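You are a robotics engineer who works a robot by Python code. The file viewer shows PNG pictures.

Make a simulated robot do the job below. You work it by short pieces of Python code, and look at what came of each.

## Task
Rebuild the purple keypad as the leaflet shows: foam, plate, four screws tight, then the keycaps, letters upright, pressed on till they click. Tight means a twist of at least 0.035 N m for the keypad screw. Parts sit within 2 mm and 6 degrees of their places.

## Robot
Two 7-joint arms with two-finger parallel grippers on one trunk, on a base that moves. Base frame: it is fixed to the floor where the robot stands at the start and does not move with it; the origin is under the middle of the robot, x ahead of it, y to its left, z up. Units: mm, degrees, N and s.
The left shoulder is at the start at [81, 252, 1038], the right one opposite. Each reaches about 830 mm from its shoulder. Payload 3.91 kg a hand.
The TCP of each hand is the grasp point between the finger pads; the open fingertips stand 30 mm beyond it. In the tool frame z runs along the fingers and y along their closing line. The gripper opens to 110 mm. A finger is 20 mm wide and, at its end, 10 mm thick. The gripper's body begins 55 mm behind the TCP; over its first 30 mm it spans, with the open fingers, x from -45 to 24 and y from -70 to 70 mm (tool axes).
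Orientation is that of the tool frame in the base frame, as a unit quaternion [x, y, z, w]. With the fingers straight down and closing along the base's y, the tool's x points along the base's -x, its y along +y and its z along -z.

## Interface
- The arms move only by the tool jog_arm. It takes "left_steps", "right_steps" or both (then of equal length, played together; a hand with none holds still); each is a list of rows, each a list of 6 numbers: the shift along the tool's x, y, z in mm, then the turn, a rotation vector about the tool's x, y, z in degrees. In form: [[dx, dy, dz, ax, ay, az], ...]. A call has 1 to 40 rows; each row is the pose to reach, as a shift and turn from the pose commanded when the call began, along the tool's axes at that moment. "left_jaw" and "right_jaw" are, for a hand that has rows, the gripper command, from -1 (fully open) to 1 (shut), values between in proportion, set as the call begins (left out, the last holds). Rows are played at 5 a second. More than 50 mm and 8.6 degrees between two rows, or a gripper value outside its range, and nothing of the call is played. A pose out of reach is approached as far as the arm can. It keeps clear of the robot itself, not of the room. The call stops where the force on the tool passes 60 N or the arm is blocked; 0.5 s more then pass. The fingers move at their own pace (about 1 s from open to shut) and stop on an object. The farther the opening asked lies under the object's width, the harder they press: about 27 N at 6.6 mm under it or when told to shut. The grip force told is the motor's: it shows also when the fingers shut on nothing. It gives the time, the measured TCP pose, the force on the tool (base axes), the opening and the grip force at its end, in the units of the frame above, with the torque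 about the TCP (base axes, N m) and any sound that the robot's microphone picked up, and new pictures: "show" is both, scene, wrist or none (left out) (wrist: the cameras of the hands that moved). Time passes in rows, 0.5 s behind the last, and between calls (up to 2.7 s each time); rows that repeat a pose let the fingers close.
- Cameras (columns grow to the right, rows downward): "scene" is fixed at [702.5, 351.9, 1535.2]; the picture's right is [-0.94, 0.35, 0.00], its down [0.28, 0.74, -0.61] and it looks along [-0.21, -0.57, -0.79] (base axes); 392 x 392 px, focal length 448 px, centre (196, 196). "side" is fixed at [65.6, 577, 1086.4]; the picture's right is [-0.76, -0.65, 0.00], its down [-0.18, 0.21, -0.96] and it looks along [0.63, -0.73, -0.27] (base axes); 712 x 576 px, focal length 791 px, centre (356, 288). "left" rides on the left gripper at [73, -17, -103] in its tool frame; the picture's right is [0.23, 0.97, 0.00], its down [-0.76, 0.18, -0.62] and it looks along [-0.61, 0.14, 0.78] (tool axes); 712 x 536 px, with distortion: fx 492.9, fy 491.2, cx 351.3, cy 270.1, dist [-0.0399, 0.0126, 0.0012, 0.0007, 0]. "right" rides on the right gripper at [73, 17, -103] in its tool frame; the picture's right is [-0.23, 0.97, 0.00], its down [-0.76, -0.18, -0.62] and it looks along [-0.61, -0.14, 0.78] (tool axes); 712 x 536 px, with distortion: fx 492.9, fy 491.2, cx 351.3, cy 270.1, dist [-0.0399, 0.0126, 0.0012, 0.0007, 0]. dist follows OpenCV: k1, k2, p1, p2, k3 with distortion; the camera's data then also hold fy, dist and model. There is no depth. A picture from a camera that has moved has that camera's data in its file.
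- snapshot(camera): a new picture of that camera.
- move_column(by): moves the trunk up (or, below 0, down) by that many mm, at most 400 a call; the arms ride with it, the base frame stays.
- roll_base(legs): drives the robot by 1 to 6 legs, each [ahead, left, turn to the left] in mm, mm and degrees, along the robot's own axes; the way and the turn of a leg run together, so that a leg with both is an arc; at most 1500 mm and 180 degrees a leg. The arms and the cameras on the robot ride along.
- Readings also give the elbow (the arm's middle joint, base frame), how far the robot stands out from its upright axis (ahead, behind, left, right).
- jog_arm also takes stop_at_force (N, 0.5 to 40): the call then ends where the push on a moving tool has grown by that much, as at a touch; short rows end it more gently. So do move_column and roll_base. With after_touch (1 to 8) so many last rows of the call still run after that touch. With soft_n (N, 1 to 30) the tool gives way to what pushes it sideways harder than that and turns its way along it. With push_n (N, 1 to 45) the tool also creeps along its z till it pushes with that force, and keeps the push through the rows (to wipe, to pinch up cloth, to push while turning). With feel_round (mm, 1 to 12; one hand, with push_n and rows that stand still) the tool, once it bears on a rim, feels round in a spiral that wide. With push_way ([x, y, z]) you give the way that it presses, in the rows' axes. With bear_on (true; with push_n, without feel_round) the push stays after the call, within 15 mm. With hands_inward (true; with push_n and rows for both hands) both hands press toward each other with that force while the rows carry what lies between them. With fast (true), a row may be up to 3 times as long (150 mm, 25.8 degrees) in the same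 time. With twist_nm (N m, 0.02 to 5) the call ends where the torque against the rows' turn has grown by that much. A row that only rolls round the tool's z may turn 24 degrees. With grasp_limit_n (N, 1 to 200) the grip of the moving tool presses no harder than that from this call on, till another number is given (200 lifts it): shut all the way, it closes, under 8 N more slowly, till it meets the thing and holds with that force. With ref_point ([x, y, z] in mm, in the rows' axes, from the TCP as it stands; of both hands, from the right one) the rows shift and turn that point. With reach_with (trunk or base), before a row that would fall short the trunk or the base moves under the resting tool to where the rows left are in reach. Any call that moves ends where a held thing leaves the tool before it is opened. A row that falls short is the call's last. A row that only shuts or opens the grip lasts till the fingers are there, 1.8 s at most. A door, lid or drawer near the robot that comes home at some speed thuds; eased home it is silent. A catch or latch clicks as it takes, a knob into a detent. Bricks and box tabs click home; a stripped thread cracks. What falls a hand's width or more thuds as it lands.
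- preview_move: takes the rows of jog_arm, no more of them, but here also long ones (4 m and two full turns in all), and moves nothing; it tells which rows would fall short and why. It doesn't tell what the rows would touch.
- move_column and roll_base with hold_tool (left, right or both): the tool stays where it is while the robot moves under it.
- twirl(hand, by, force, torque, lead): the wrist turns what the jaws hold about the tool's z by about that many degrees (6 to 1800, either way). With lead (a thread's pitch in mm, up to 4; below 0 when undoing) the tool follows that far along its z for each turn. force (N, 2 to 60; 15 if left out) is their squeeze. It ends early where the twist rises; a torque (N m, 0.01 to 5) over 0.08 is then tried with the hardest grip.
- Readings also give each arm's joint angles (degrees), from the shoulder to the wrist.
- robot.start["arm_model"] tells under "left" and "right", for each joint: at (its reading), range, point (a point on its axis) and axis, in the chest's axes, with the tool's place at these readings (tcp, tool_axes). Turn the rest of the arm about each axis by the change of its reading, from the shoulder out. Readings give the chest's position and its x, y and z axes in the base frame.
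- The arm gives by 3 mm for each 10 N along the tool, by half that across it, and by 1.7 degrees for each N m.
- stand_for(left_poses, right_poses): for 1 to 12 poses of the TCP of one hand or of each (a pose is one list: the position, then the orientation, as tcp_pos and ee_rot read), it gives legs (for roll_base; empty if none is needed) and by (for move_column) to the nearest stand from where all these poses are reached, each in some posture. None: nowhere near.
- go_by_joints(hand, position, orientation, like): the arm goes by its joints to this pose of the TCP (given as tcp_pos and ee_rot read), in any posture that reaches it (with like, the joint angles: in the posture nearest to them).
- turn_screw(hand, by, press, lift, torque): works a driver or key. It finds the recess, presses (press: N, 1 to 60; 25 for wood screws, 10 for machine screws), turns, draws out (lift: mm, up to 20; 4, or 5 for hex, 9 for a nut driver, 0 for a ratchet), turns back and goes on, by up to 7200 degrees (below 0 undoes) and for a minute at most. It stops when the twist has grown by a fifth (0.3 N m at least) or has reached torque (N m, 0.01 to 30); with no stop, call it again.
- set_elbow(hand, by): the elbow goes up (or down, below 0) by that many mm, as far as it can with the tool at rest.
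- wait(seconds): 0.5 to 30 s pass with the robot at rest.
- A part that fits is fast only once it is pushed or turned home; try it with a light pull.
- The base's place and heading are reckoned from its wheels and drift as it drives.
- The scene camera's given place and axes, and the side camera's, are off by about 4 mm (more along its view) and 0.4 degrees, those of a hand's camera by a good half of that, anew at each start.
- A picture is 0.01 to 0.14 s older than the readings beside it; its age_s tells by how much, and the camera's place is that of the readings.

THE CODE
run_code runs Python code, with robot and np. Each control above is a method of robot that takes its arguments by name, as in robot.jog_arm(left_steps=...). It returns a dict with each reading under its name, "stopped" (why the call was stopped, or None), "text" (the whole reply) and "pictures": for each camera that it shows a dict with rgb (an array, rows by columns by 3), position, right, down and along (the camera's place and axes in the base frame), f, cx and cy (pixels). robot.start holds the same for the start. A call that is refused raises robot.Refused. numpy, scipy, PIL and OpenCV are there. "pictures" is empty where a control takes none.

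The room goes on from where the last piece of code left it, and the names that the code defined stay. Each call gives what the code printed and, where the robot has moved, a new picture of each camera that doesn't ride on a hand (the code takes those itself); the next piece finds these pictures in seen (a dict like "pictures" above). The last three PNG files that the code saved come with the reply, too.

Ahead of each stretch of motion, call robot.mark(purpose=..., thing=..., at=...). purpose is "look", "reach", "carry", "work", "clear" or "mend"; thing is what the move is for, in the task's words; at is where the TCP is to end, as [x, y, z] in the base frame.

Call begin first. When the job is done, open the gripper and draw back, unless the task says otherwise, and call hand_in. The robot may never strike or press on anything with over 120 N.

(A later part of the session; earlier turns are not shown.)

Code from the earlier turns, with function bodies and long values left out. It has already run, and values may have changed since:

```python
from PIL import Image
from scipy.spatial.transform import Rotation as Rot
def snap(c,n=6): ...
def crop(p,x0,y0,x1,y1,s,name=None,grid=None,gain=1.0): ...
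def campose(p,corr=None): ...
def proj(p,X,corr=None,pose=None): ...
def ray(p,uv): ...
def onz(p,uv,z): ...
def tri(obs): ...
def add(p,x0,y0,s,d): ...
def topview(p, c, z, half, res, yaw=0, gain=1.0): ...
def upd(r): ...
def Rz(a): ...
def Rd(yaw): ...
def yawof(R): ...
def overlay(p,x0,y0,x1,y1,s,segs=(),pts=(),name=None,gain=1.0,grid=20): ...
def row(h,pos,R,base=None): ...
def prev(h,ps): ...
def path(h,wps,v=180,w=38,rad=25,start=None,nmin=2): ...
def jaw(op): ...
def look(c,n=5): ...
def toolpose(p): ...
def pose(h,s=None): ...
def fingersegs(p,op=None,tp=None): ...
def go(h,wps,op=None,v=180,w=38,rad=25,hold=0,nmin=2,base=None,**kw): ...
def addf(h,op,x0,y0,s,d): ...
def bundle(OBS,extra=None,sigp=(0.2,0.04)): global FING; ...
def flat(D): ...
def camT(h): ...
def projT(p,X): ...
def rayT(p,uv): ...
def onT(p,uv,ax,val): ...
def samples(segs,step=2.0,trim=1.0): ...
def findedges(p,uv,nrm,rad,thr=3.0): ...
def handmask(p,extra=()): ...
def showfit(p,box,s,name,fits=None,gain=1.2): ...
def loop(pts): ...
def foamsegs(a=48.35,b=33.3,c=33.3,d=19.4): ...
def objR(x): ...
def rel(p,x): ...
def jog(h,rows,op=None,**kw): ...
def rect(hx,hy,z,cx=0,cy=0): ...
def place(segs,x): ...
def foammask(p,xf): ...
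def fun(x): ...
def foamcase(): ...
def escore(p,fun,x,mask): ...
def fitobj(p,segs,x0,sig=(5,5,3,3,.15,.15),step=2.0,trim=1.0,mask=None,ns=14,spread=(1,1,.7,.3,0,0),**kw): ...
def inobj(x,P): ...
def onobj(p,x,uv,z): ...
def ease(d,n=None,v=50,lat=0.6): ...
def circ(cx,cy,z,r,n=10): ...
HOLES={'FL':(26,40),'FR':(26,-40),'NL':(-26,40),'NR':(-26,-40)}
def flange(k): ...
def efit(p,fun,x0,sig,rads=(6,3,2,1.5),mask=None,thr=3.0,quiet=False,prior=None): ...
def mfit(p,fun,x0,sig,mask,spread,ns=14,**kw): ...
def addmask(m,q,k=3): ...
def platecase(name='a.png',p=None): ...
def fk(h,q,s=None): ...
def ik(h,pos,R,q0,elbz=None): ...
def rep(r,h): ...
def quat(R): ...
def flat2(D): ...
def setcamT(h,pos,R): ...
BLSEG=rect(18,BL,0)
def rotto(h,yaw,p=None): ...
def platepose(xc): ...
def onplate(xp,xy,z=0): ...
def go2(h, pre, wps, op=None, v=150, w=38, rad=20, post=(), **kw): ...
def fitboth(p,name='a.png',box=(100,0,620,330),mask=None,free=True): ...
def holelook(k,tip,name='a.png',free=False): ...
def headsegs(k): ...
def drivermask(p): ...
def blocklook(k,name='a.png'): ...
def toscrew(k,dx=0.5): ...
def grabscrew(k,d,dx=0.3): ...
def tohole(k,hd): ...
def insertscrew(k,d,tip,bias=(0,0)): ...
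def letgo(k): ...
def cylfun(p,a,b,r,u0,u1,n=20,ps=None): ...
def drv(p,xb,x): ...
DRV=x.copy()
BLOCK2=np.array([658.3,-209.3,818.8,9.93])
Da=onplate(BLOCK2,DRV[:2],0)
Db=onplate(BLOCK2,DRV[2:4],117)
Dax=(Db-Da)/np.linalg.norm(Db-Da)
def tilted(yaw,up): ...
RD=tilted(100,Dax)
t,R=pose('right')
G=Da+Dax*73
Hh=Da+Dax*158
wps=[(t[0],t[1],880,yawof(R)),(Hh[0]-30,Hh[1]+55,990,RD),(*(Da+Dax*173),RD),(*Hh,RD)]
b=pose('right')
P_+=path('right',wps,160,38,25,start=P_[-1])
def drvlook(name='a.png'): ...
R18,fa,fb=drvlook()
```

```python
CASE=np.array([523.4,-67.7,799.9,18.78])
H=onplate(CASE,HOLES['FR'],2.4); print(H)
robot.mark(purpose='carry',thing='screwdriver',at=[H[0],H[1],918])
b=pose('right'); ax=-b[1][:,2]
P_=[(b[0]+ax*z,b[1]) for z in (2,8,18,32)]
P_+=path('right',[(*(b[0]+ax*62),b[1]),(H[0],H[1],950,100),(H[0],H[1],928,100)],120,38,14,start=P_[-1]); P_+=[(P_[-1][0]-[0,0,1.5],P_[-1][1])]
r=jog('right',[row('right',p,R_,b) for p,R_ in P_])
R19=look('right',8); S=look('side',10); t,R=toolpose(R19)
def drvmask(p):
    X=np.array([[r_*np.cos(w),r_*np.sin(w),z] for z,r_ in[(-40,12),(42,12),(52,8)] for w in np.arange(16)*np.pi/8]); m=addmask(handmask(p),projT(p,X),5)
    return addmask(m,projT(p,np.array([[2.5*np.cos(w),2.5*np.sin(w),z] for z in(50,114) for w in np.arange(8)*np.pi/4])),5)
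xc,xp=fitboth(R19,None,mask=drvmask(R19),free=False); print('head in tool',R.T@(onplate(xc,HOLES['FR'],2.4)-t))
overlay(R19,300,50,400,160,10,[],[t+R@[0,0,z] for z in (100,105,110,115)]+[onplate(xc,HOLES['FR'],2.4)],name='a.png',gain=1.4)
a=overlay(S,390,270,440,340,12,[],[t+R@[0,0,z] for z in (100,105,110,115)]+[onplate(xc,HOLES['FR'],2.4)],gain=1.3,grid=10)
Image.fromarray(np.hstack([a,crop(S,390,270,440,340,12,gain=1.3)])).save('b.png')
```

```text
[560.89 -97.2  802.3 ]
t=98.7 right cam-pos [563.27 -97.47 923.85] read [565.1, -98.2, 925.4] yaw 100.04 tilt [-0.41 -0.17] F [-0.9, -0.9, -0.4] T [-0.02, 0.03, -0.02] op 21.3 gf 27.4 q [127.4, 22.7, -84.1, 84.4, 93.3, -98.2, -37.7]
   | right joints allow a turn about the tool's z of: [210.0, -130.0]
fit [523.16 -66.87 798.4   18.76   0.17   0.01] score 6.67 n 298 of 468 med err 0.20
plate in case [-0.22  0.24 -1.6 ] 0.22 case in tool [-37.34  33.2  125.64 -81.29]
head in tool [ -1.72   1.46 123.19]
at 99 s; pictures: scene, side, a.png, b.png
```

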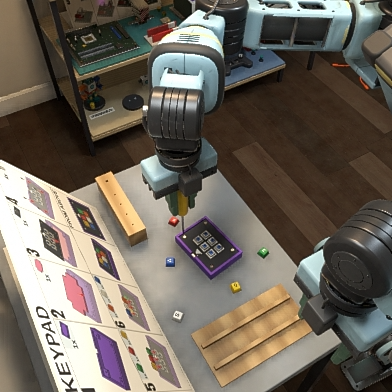

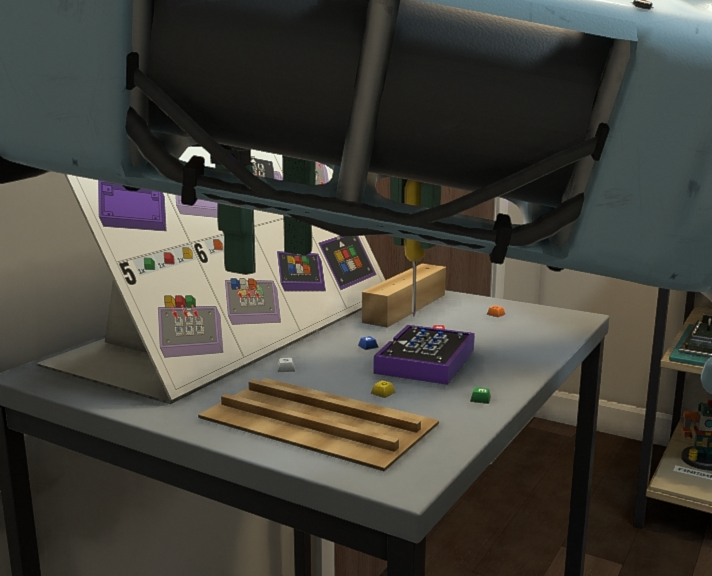

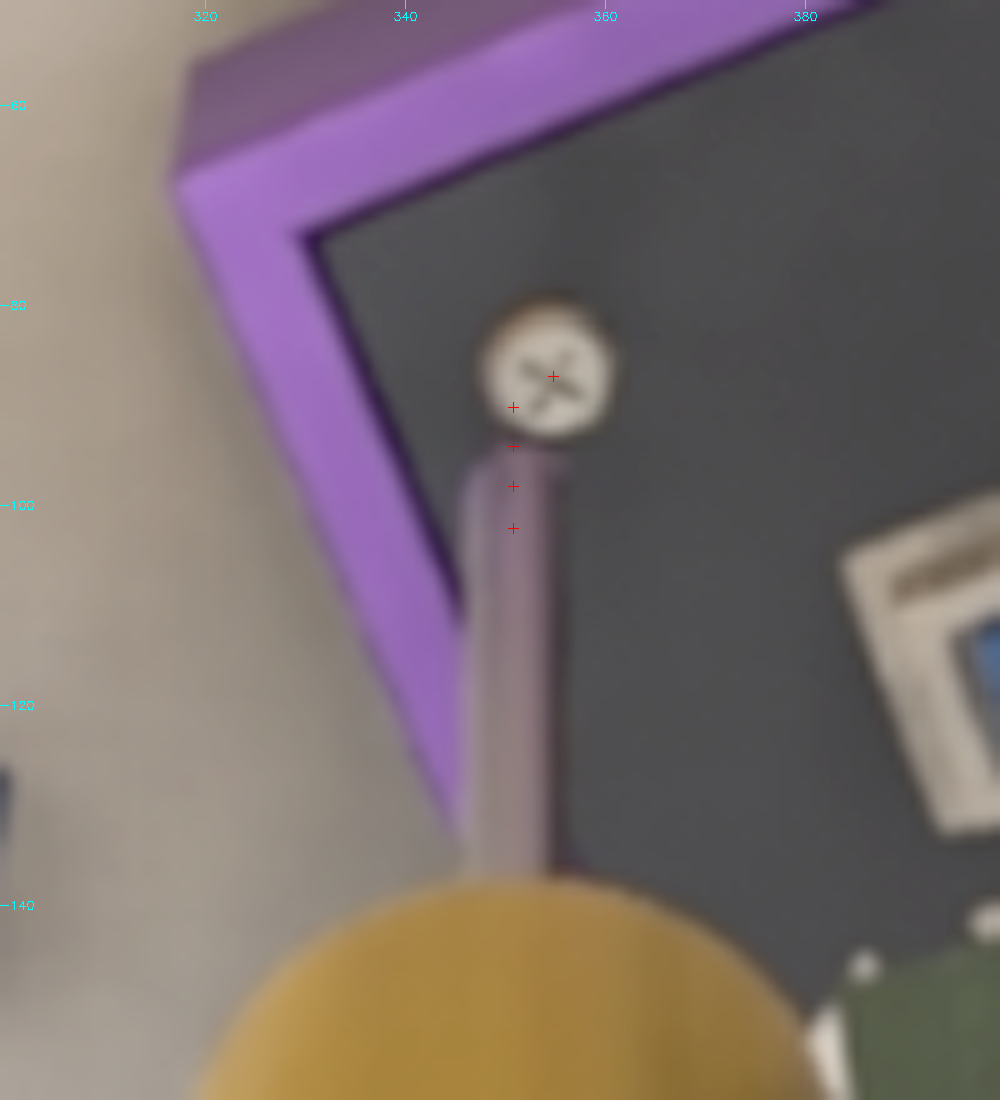

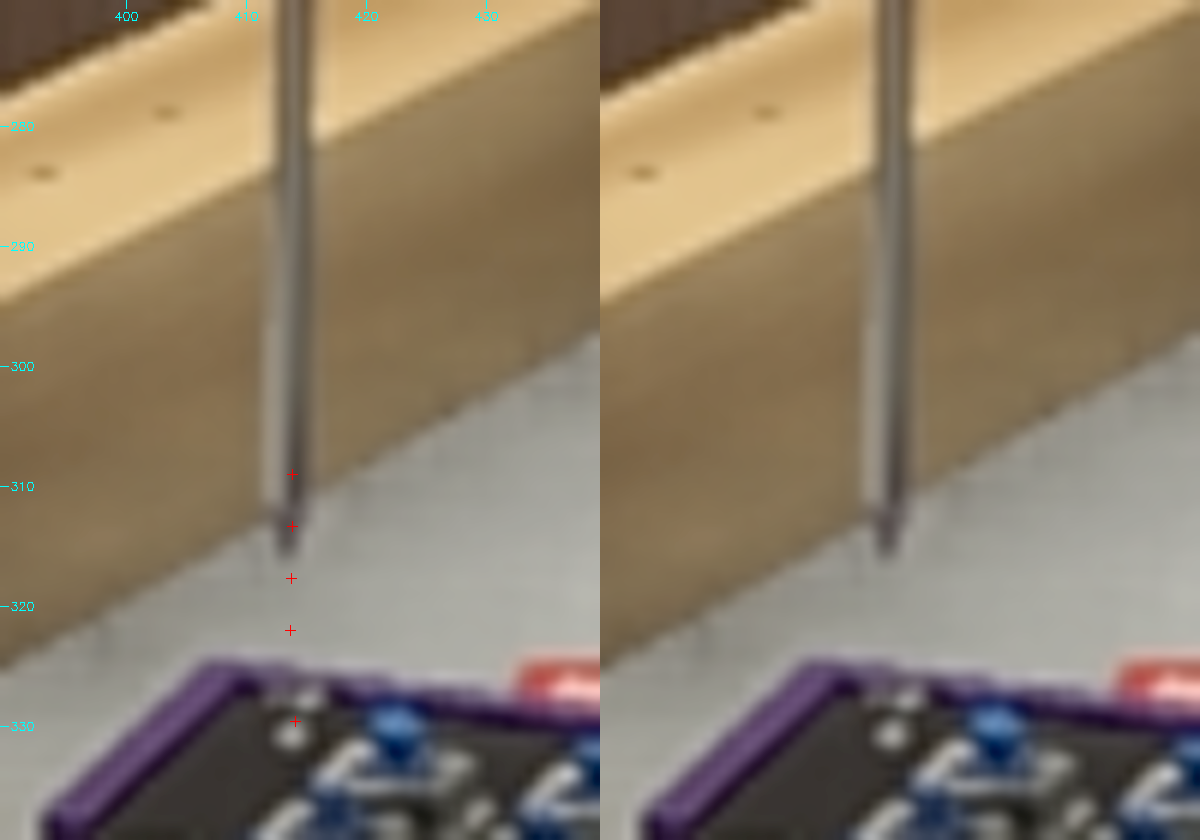

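```python
DT=np.array([0,0,110.])
def headlook(k,z=2.4,name='a.png'):
    global CASE
    p=look('right',6); t,R=toolpose(p); xc,xp=fitboth(p,None,mask=drvmask(p),free=False); d=R.T@(onplate(xc,HOLES[k],z)-t)-DT; print('head - tip',d)
    a=overlay(p,300,50,400,150,7,[],[t+R@DT]+[onplate(xc,HOLES[k],zz) for zz in(2.4,.5)],gain=1.4)
    S=look('side',8); u,v=proj(S,onplate(xc,HOLES[k],z)).astype(int); b=crop(S,u-25,v-32,u+25,v+18,14,gain=1.3,grid=10)
    Image.fromarray(np.hstack([a,b])).save(name); p['xc']=xc; return p,d
rv=rotto('right',100,R19)*[.7,.7,0]; print(rv)
r=jog('right',ease([-1.4,1.1,7.3,*rv],n=4),ref_point=[0,0,110])
R20,d=headlook('FR')
```

```text
[ 0.3  -0.07  0.  ]
t=99.7 right cam-pos [560.42 -97.8  918.31] read [561.3, -97.8, 918.5] yaw 99.93 tilt [0.31 0.15] F [-0.5, -0.2, -0.2] T [0.0, 0.03, -0.02] op 21.3 gf 26.9 q [126.7, 23.3, -84.1, 86.1, 92.5, -97.2, -36.7]
   | right joints allow a turn about the tool's z of: [210.0, -130.0]
fit [523.52 -67.91 799.21  18.7    0.16   0.01] score 6.63 n 301 of 468 med err 0.21
plate in case [-0.22  0.24 -1.6 ] 0.22 case in tool [-35.63  31.88 118.98 -81.24]
head - tip [-0.05  0.08  6.82]
at 100 s; pictures: scene, side, a.png
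```

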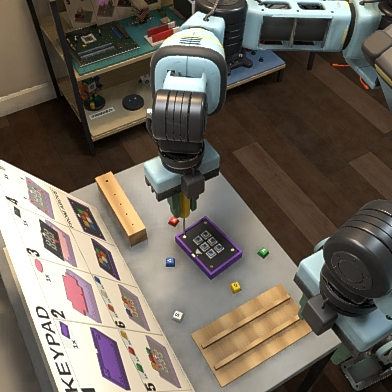

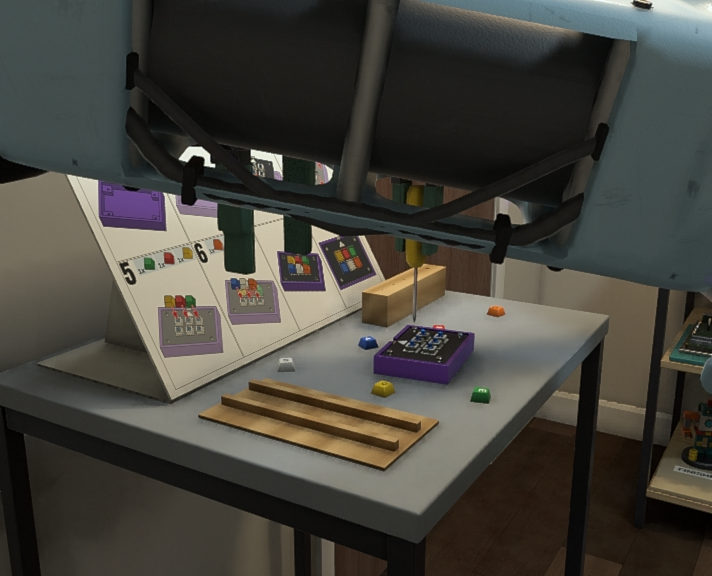

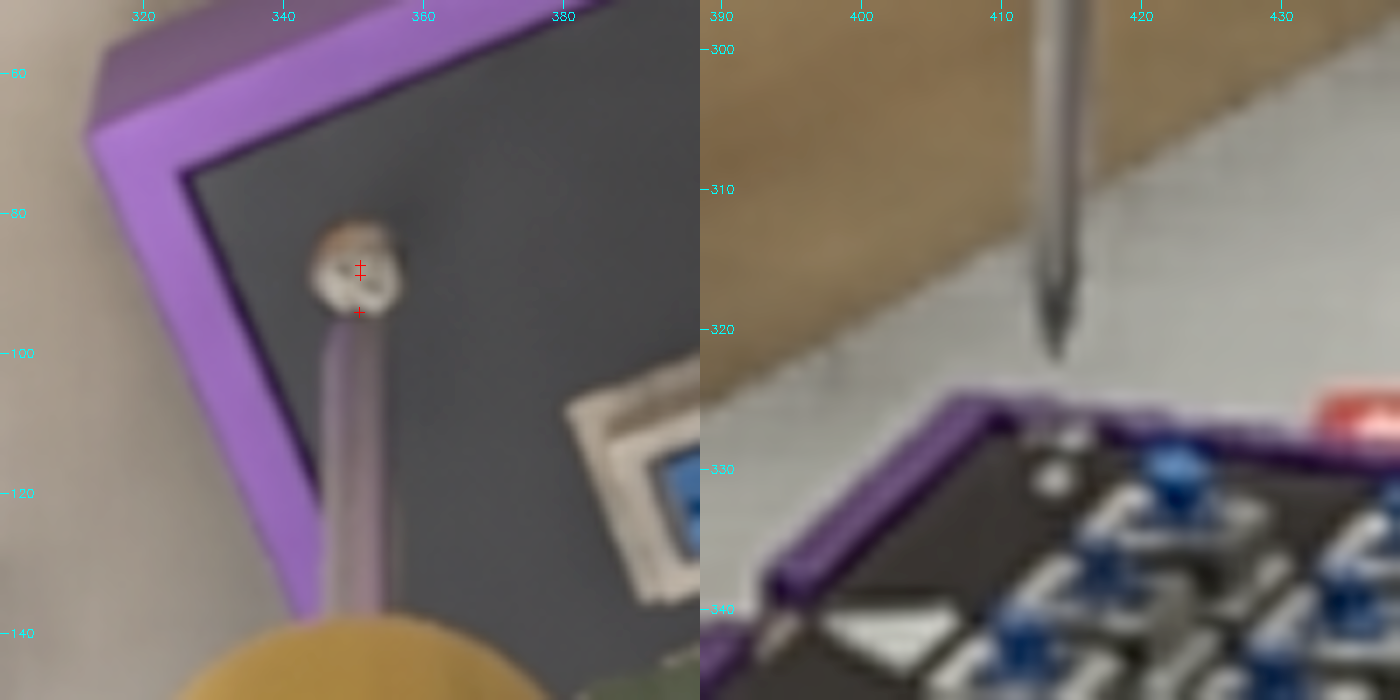

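```python
robot.mark(purpose='work',thing='screw',at=[H[0],H[1],909])
r=upd(robot.turn_screw(hand='right',by=2700,press=10,lift=4,torque=0.05)); rep(r,'right'); print(r['stopped'],[k for k in r if k not in robot.start])
R21,d=headlook('FR',0.5)
```

```text
t=154.8 right cam-pos [562.02 -97.54 914.32] read [561.2, -98.7, 915.6] yaw -63.26 tilt [0.09 0.  ] F [-0.5, 0.4, -0.3] T [0.01, -0.01, -0.02] op 21.3 gf 27.5 q [113.9, 20.2, -65.6, 86.0, 79.1, -110.2, 125.4]
   | turned: 778.0
None ['turned']
fit [524.58 -68.76 798.7   20.04  -0.01   0.03] score 7.06 n 219 of 468 med err 0.26
plate in case [-0.22  0.24 -1.6 ] 0.22 case in tool [ 42.62 -20.66 115.57  83.3 ]
head - tip [-0.14  0.5   5.13]
at 155 s; pictures: scene, side, a.png
```

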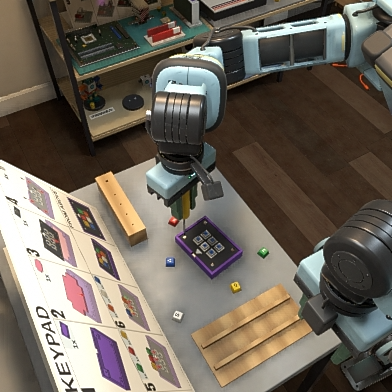

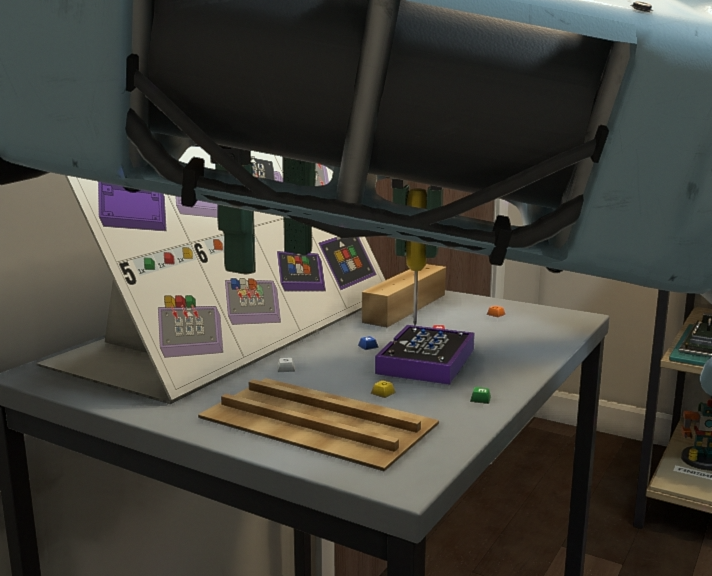

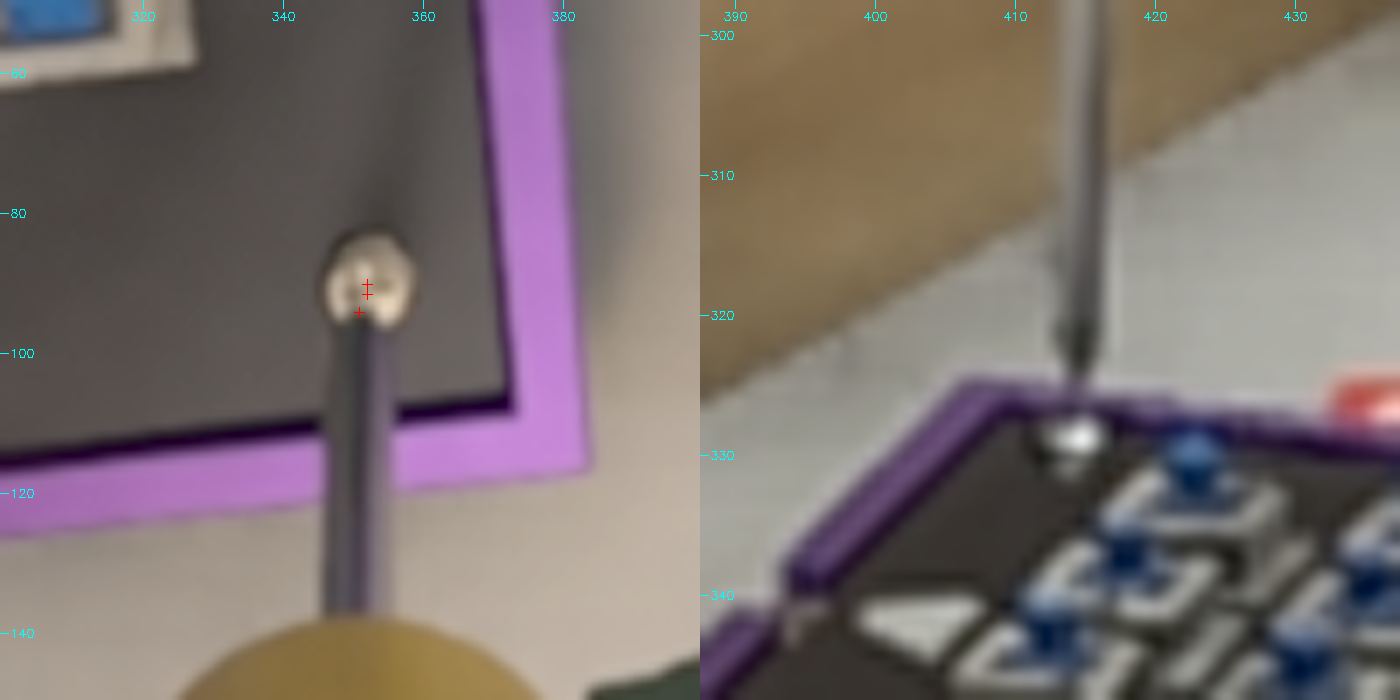

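```python
CASE=np.r_[R21['xc'][:2],799.6,R21['xc'][3]]
r=upd(robot.turn_screw(hand='right',by=1800,press=10,lift=4,torque=0.05)); rep(r,'right'); print(r['stopped'],[k for k in r if k not in robot.start])
R22,d=headlook('FR',0.5)
```

```text
t=202.3 right cam-pos [559.74 -97.58 909.34] read [562.2, -97.3, 909.9] yaw 122.30 tilt [0.38 0.24] F [-0.1, 0.2, -0.9] T [0.0, -0.05, -0.04] op 21.3 gf 27.1 q [120.3, 22.8, -76.7, 86.6, 86.3, -101.6, -59.1]
   | turned: 735.0
   | stopped: the twist has grown
the twist has grown ['turned']
fit [522.16 -67.87 799.22  19.99   0.02   0.03] score 6.62 n 251 of 468 med err 0.15
plate in case [-0.22  0.24 -1.6 ] 0.22 case in tool [ -45.14   16.88  109.97 -102.29]
head - tip [-0.53 -0.01 -0.36]
at 202 s; pictures: scene, side, a.png
```

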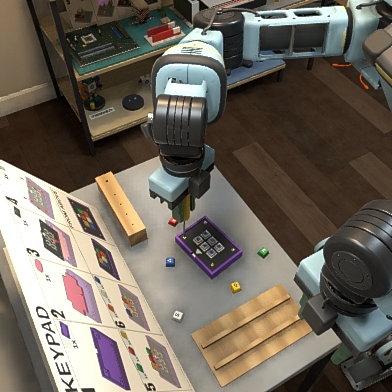

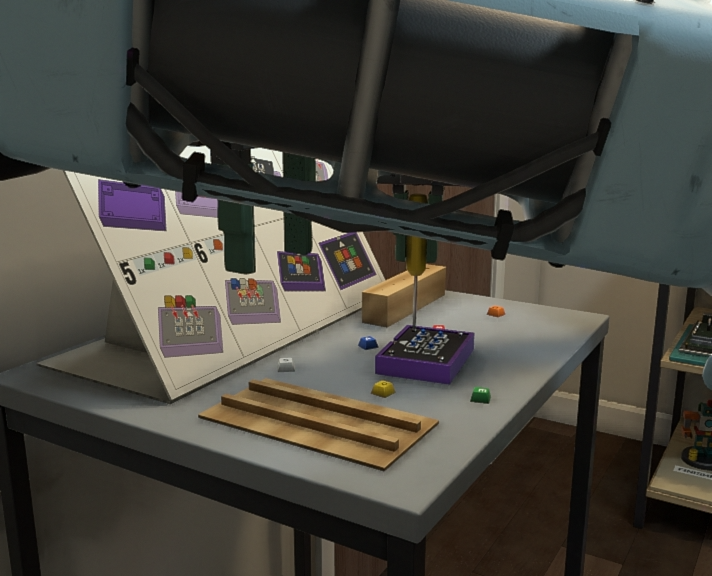

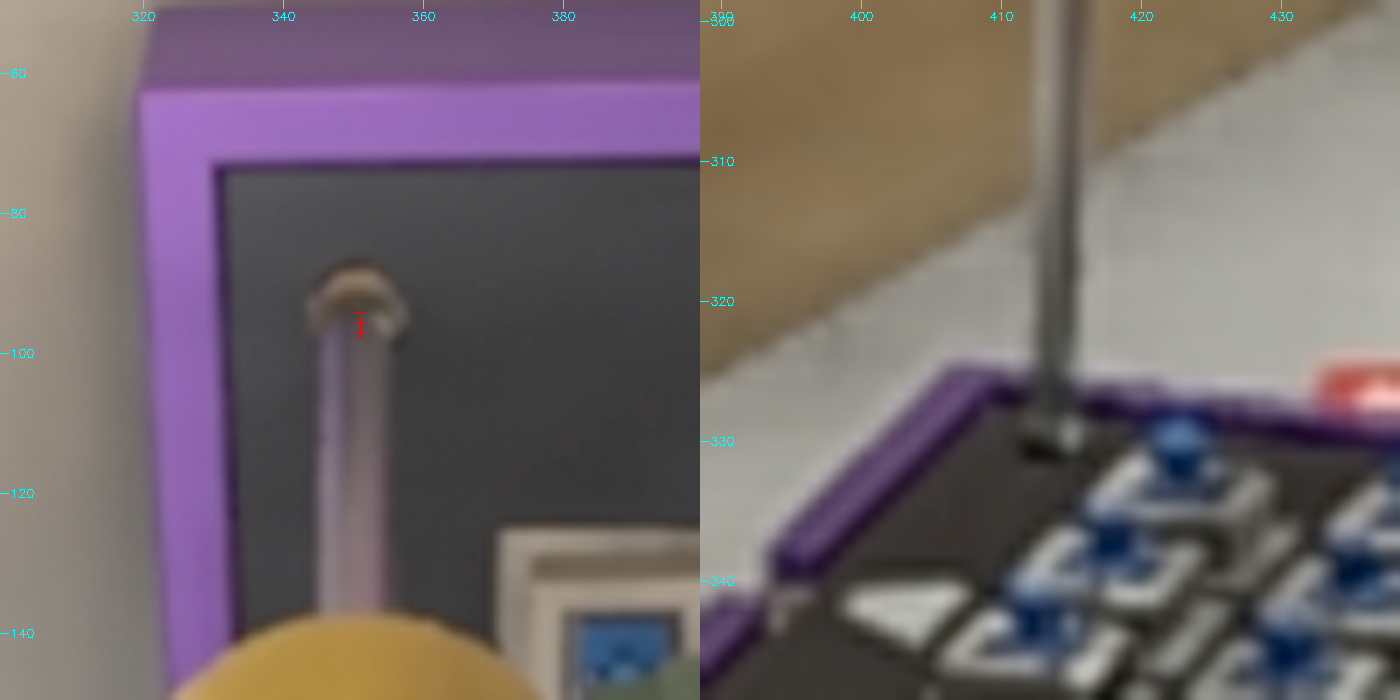

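```python
y0=yawof(pose('right')[1])
r=jog('right',[[0,0,0,0,0,0]]*3+[[0,0,0,0,0,2.0*i] for i in range(1,23)],push_n=10,twist_nm=0.06)
print('rolled',y0-yawof(pose('right')[1]))
R23,d=headlook('FR',0.5)
```

```text
t=204.5 right cam-pos [560.5  -97.77 909.59] read [562.4, -97.6, 909.8] yaw 115.58 tilt [0.16 0.42] F [0.0, 0.1, -0.6] T [0.01, 0.01, 0.0] op 21.3 gf 26.8 q [119.9, 22.8, -76.1, 86.6, 86.0, -101.9, -52.4]
   | right joints allow a turn about the tool's z of: [220.0, -120.0]
   | stopped in row 8 (right hand): the torque grew by the amount asked; the commanded pose is now the measured one
rolled 6.689960464395071
fit [522.55 -67.88 799.85  20.02   0.11   0.04] score 6.63 n 278 of 468 med err 0.17
plate in case [-0.22  0.24 -1.6 ] 0.22 case in tool [-42.76  21.96 109.85 -95.56]
head - tip [-0.43 -0.05 -0.66]
at 205 s; pictures: scene, side, a.png
```

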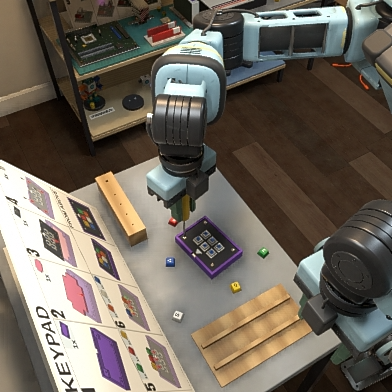

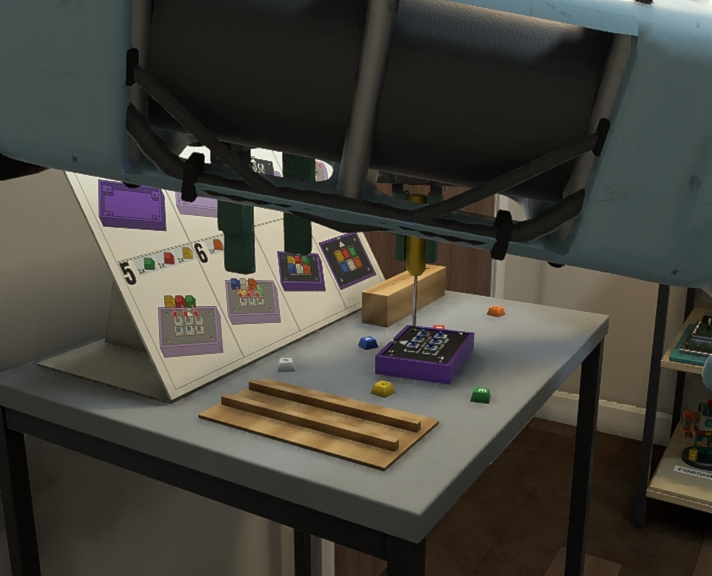

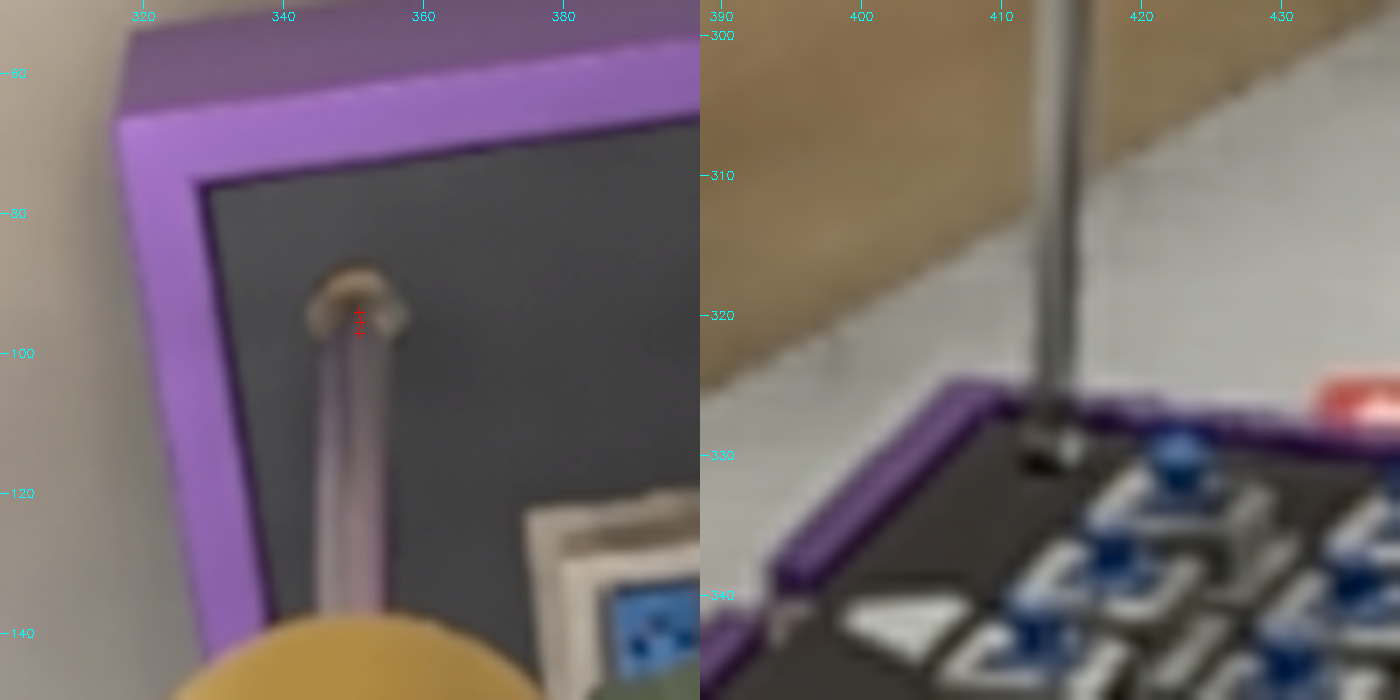

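```python
CASE=np.array([523.4,-68.2,799.4,20.0])
def todrive(k,yaw=None):
    t,R=pose('right'); y=yawof(R) if yaw is None else yaw; H=onplate(CASE,HOLES[k],2.4)
    robot.mark(purpose='carry',thing='screwdriver',at=[H[0],H[1],918])
    go2('right',[2,6],[(t[0],t[1],934,R),(H[0],H[1],934,y),(H[0],H[1],920,y)],v=90,rad=10,post=[1.2])
    p,d=headlook(k)
    if np.hypot(*d[:2])>1.1 or not 3.5<d[2]<9:
        e=np.array([d[0]*.7,d[1]*.7,max(-3,min(d[2]-5.5,6)),0,0,0]); jog('right',[e/2,e]); p,d=headlook(k)
    return p,d
def drive(k,by=1900,torque=0.058):
    global CASE
    H=onplate(CASE,HOLES[k],0); robot.mark(purpose='work',thing='screw',at=[H[0],H[1],909])
    r=upd(robot.turn_screw(hand='right',by=by,press=10,lift=4,torque=torque)); rep(r,'right')
    p,d=headlook(k,0.5,'b.png'); CASE=np.r_[p['xc'][:2],799.4,p['xc'][3]]; return r,p,d
R24,d=todrive('NL')
```

```text
t=207.1 right cam-pos [485.42 -38.87 917.98] read [488.1, -40.7, 918.7] yaw 115.46 tilt [-0.2   0.17] F [0.4, -0.4, 0.1] T [0.0, 0.01, 0.0] op 21.3 gf 27.6 q [122.7, 18.8, -78.6, 98.4, 91.3, -101.2, -35.5]
   | right joints allow a turn about the tool's z of: [210.0, -130.0]
fit [522.19 -67.23 799.16  19.85   0.01  -0.02] score 7.23 n 213 of 468 med err 0.21
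plate in case [-0.22  0.24 -1.6 ] 0.22 case in tool [ 41.9  -21.23 118.61 -95.61]
head - tip [-0.46  0.75  6.43]
at 207 s; pictures: scene, side, a.png
```

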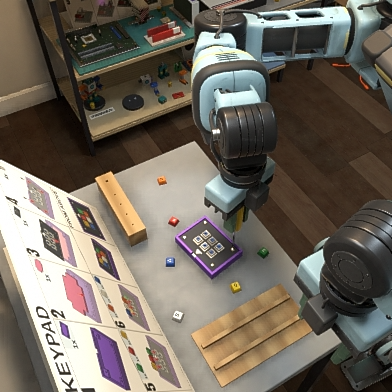

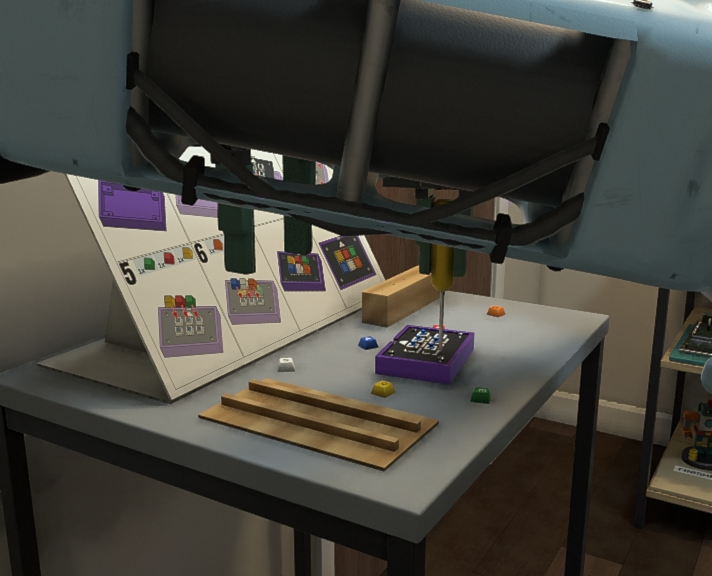

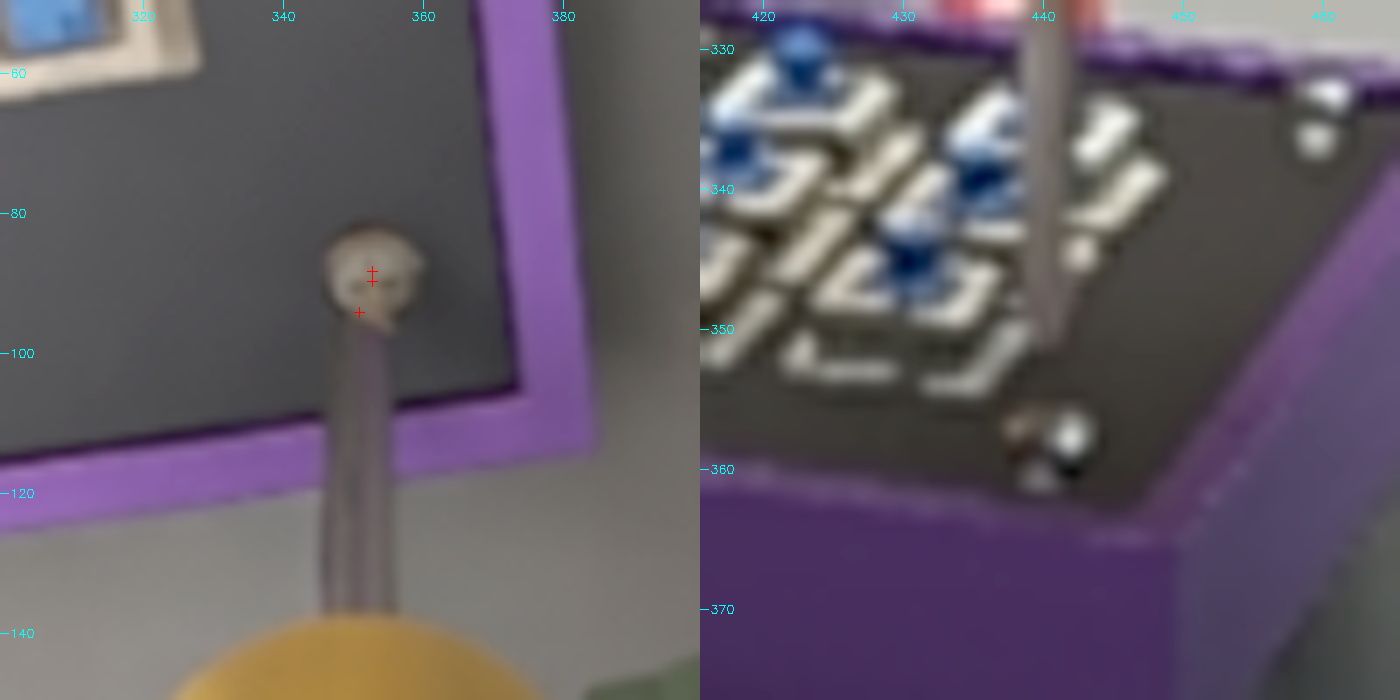

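```python
r,p,d=drive('NL')
```

```text
t=263.6 right cam-pos [485.06 -40.35 915.62] read [485.6, -41.4, 915.9] yaw -50.79 tilt [0.21 0.09] F [0.2, 0.5, -0.3] T [0.02, 0.05, 0.02] op 21.3 gf 26.6 q [118.2, 18.0, -73.0, 99.2, 87.3, -105.9, 131.1]
   | turned: 283.0
fit [524.04 -68.92 798.6   19.96   0.01  -0.  ] score 7.44 n 225 of 468 med err 0.25
plate in case [-0.22  0.24 -1.6 ] 0.22 case in tool [-46.65  11.68 117.12  70.75]
head - tip [-0.32  0.32  6.52]
at 264 s; pictures: scene, side, b.png
```

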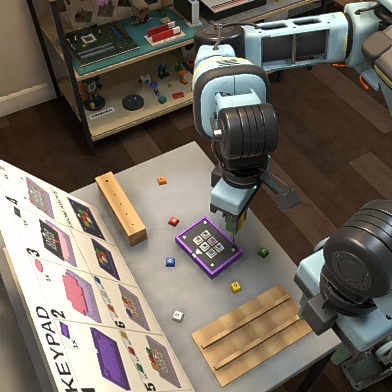

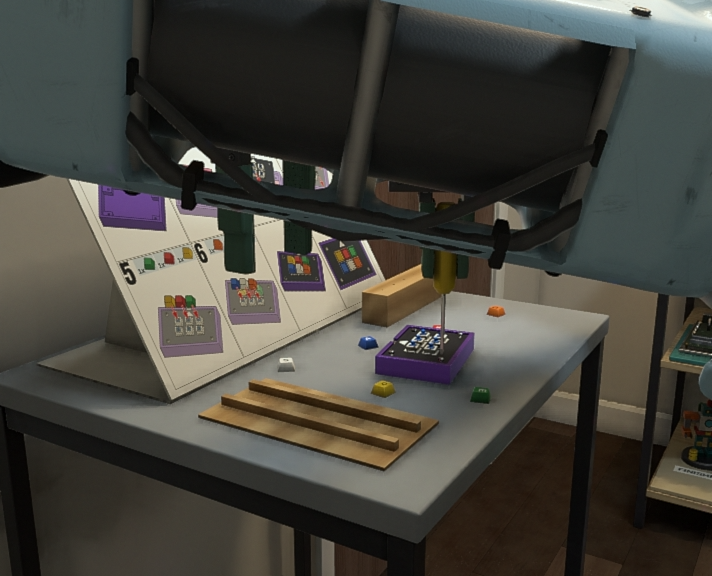

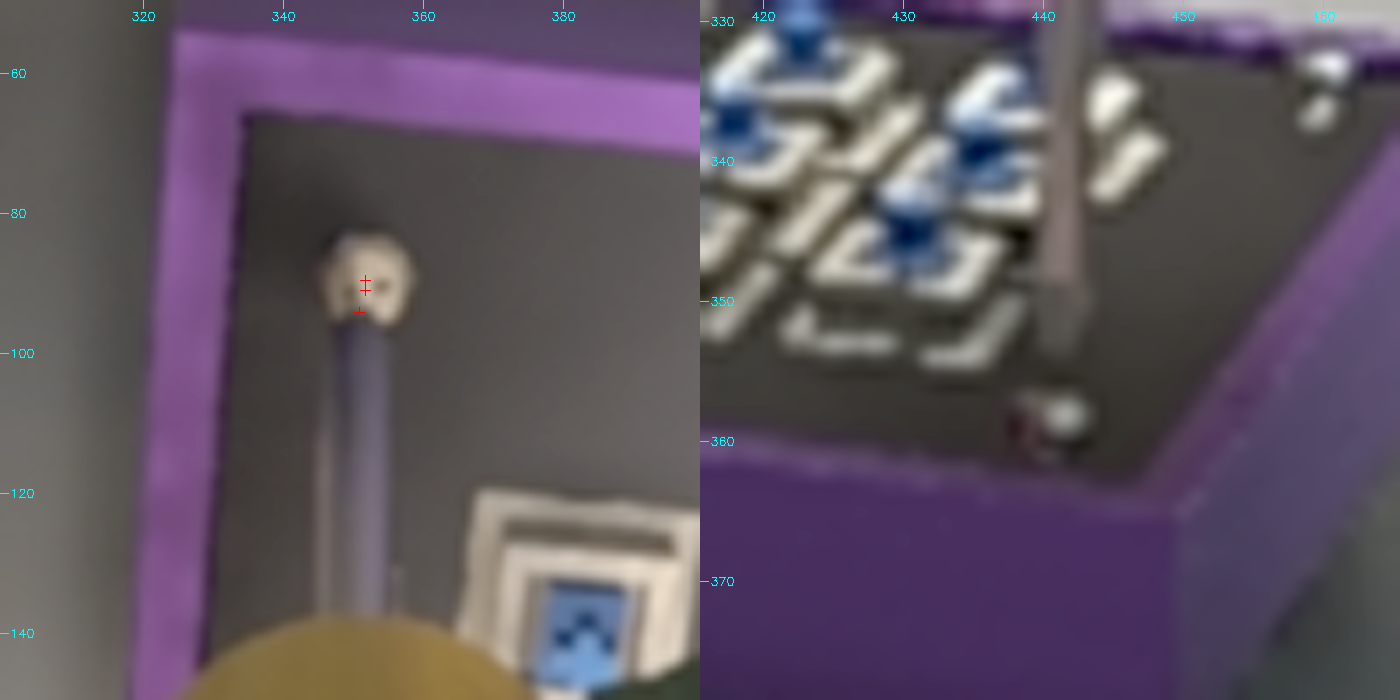

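```python
r,p,d=drive('NL')
```

```text
t=310.8 right cam-pos [484.57 -38.3  914.06] read [485.1, -41.5, 914.4] yaw -31.15 tilt [ 0.39 -0.1 ] F [-0.2, 0.3, -0.5] T [0.01, -0.01, 0.0] op 21.3 gf 26.9 q [118.4, 18.0, -73.5, 99.2, 87.3, -105.6, 111.5]
   | turned: 913.0
fit [523.9  -67.53 798.96  19.81   0.    -0.03] score 7.20 n 203 of 468 med err 0.27
plate in case [-0.22  0.24 -1.6 ] 0.22 case in tool [-48.01  -4.9  115.42  50.96]
head - tip [-0.57  0.1   4.62]
at 311 s; pictures: scene, side, b.png
```

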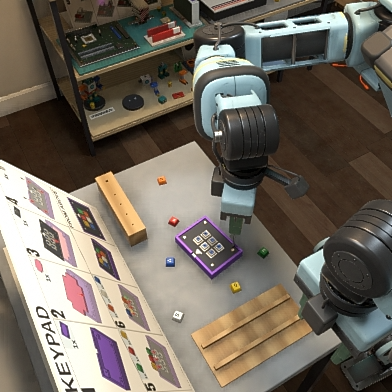

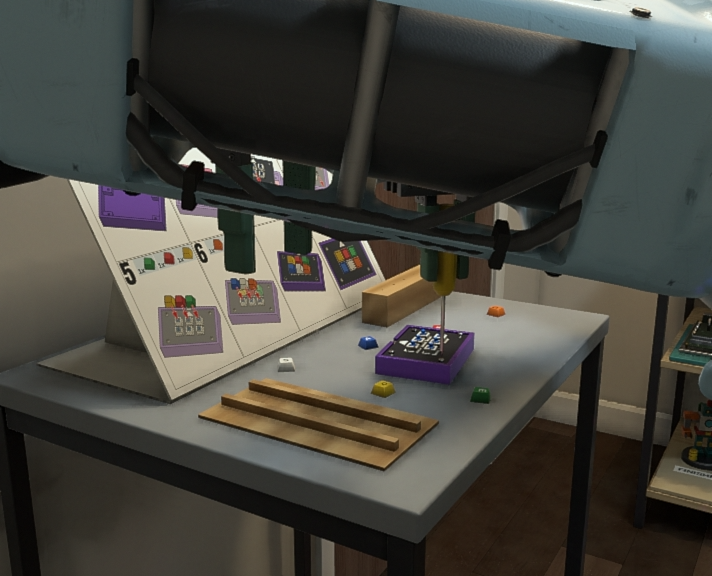

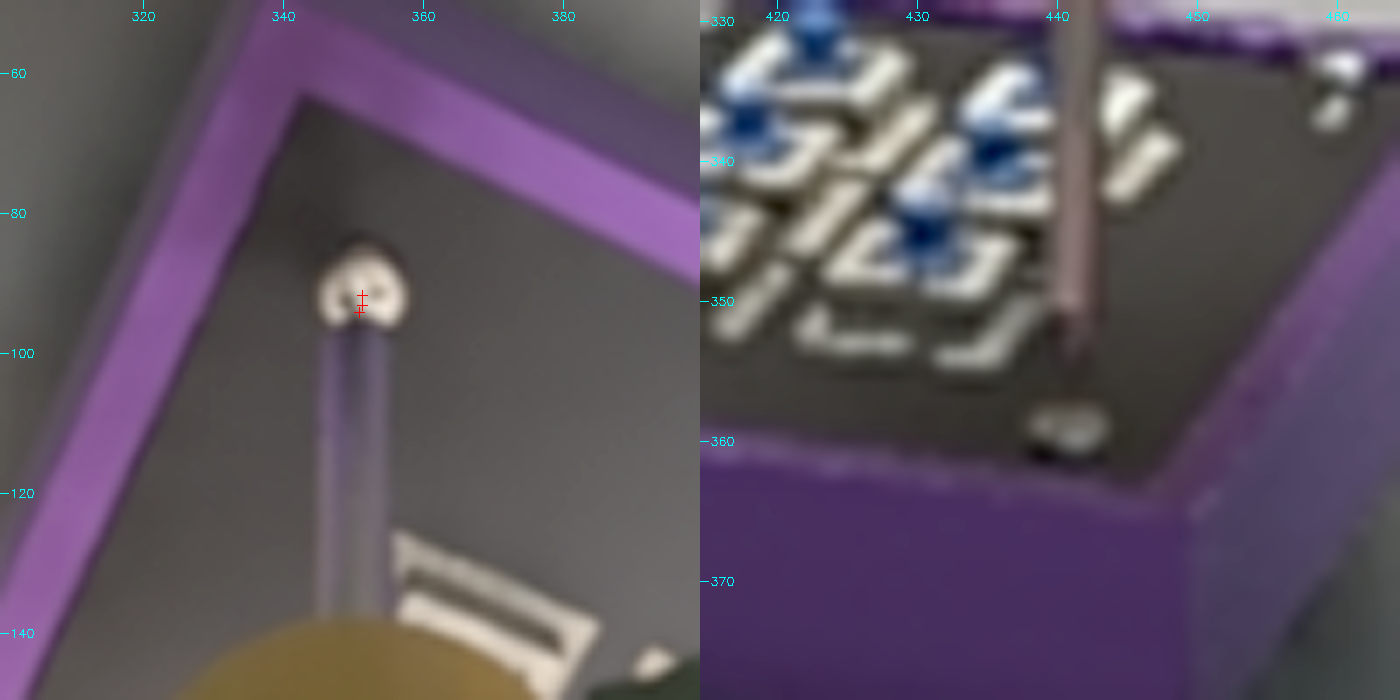

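```python
r,p,d=drive('NL',by=900)
```

```text
t=317.3 right cam-pos [483.4  -39.91 909.19] read [485.4, -41.4, 909.2] yaw 87.48 tilt [0.45 0.34] F [0.5, -0.4, -0.3] T [-0.01, 0.0, 0.0] op 21.3 gf 26.9 q [120.4, 18.9, -76.6, 99.9, 88.8, -102.3, -6.9]
   | turned: 53.0
   | stopped: the twist has grown
fit [522.46 -67.79 799.67  19.75   0.06  -0.06] score 7.18 n 226 of 468 med err 0.18
plate in case [-0.22  0.24 -1.6 ] 0.22 case in tool [ 26.82 -39.41 109.66 -67.74]
head - tip [-0.35 -0.19 -0.98]
at 317 s; pictures: scene, side, b.png
```

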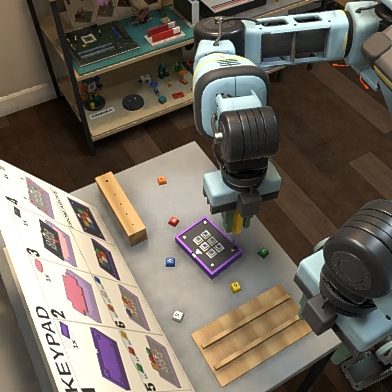

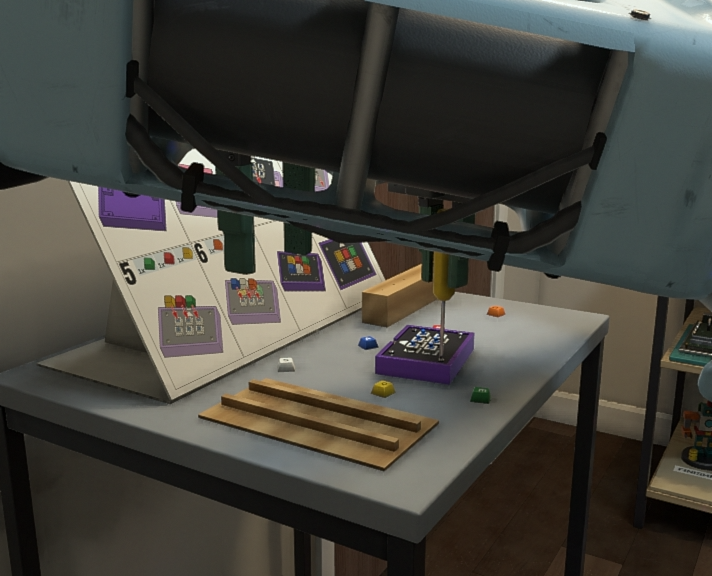

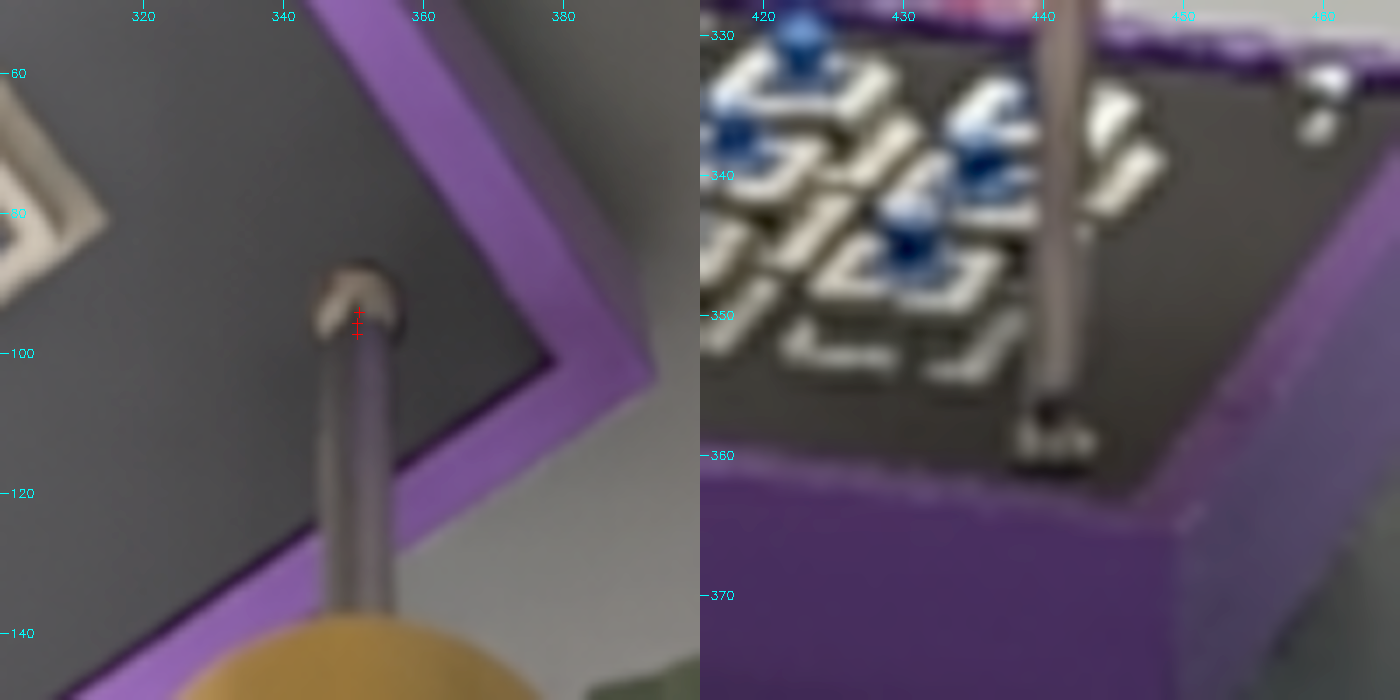

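```python
def nip(tw=0.055):
    y0=yawof(pose('right')[1])
    r=jog('right',[[0,0,0,0,0,0]]*3+[[0,0,0,0,0,2.0*i] for i in range(1,23)],push_n=10,twist_nm=tw)
    a=(y0-yawof(pose('right')[1])+180)%360-180; print('rolled',a); return r['stopped'] is not None and 'torque' in r['stopped'],a
ok,a=nip()
if ok and a<20:
    CASE=np.array([523.2,-68.0,799.4,19.8])
    R25,d=todrive('FL')
```

```text
t=319.4 right cam-pos [483.48 -38.95 910.25] read [485.0, -41.3, 909.2] yaw 81.14 tilt [0.75 0.47] F [-0.3, 0.6, 0.0] T [-0.01, 0.02, -0.03] op 21.3 gf 26.7 q [120.1, 18.9, -76.3, 100.1, 88.4, -102.6, -0.4]
   | right joints allow a turn about the tool's z of: [170.0, -170.0]
   | stopped in row 8 (right hand): the torque grew by the amount asked; the commanded pose is now the measured one
rolled 6.34153504582315
t=321.6 right cam-pos [535.53 -22.91 917.49] read [536.1, -23.8, 918.3] yaw 81.08 tilt [ 0.18 -0.16] F [0.0, 0.9, -1.1] T [-0.02, -0.01, 0.0] op 21.3 gf 26.9 q [123.6, 13.3, -79.4, 84.7, 89.0, -100.7, -9.6]
   | right joints allow a turn about the tool's z of: [180.0, -160.0]
fit [523.61 -67.53 799.38  19.86   0.03  -0.02] score 5.81 n 174 of 468 med err 0.19
plate in case [-0.22  0.24 -1.6 ] 0.22 case in tool [ 45.65   5.28 118.2  -61.22]
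head - tip [-1.92  1.74  5.67]
t=322.3 right cam-pos [534.46 -22.1  917.1 ] read [534.6, -22.8, 917.7] yaw 81.01 tilt [ 0.2  -0.08] F [0.2, -0.6, 0.1] T [0.01, 0.0, 0.03] op 21.3 gf 26.9 q [123.5, 13.2, -79.4, 84.9, 89.0, -100.7, -9.2]
   | right joints allow a turn about the tool's z of: [180.0, -160.0]
fit [524.04 -68.11 799.15  19.85   0.04  -0.03] score 5.85 n 169 of 468 med err 0.21
plate in case [-0.22  0.24 -1.6 ] 0.22 case in tool [ 46.97   3.55 117.98 -61.16]
head - tip [-0.6   0.05  5.51]
at 322 s; pictures: scene, side, a.png
```

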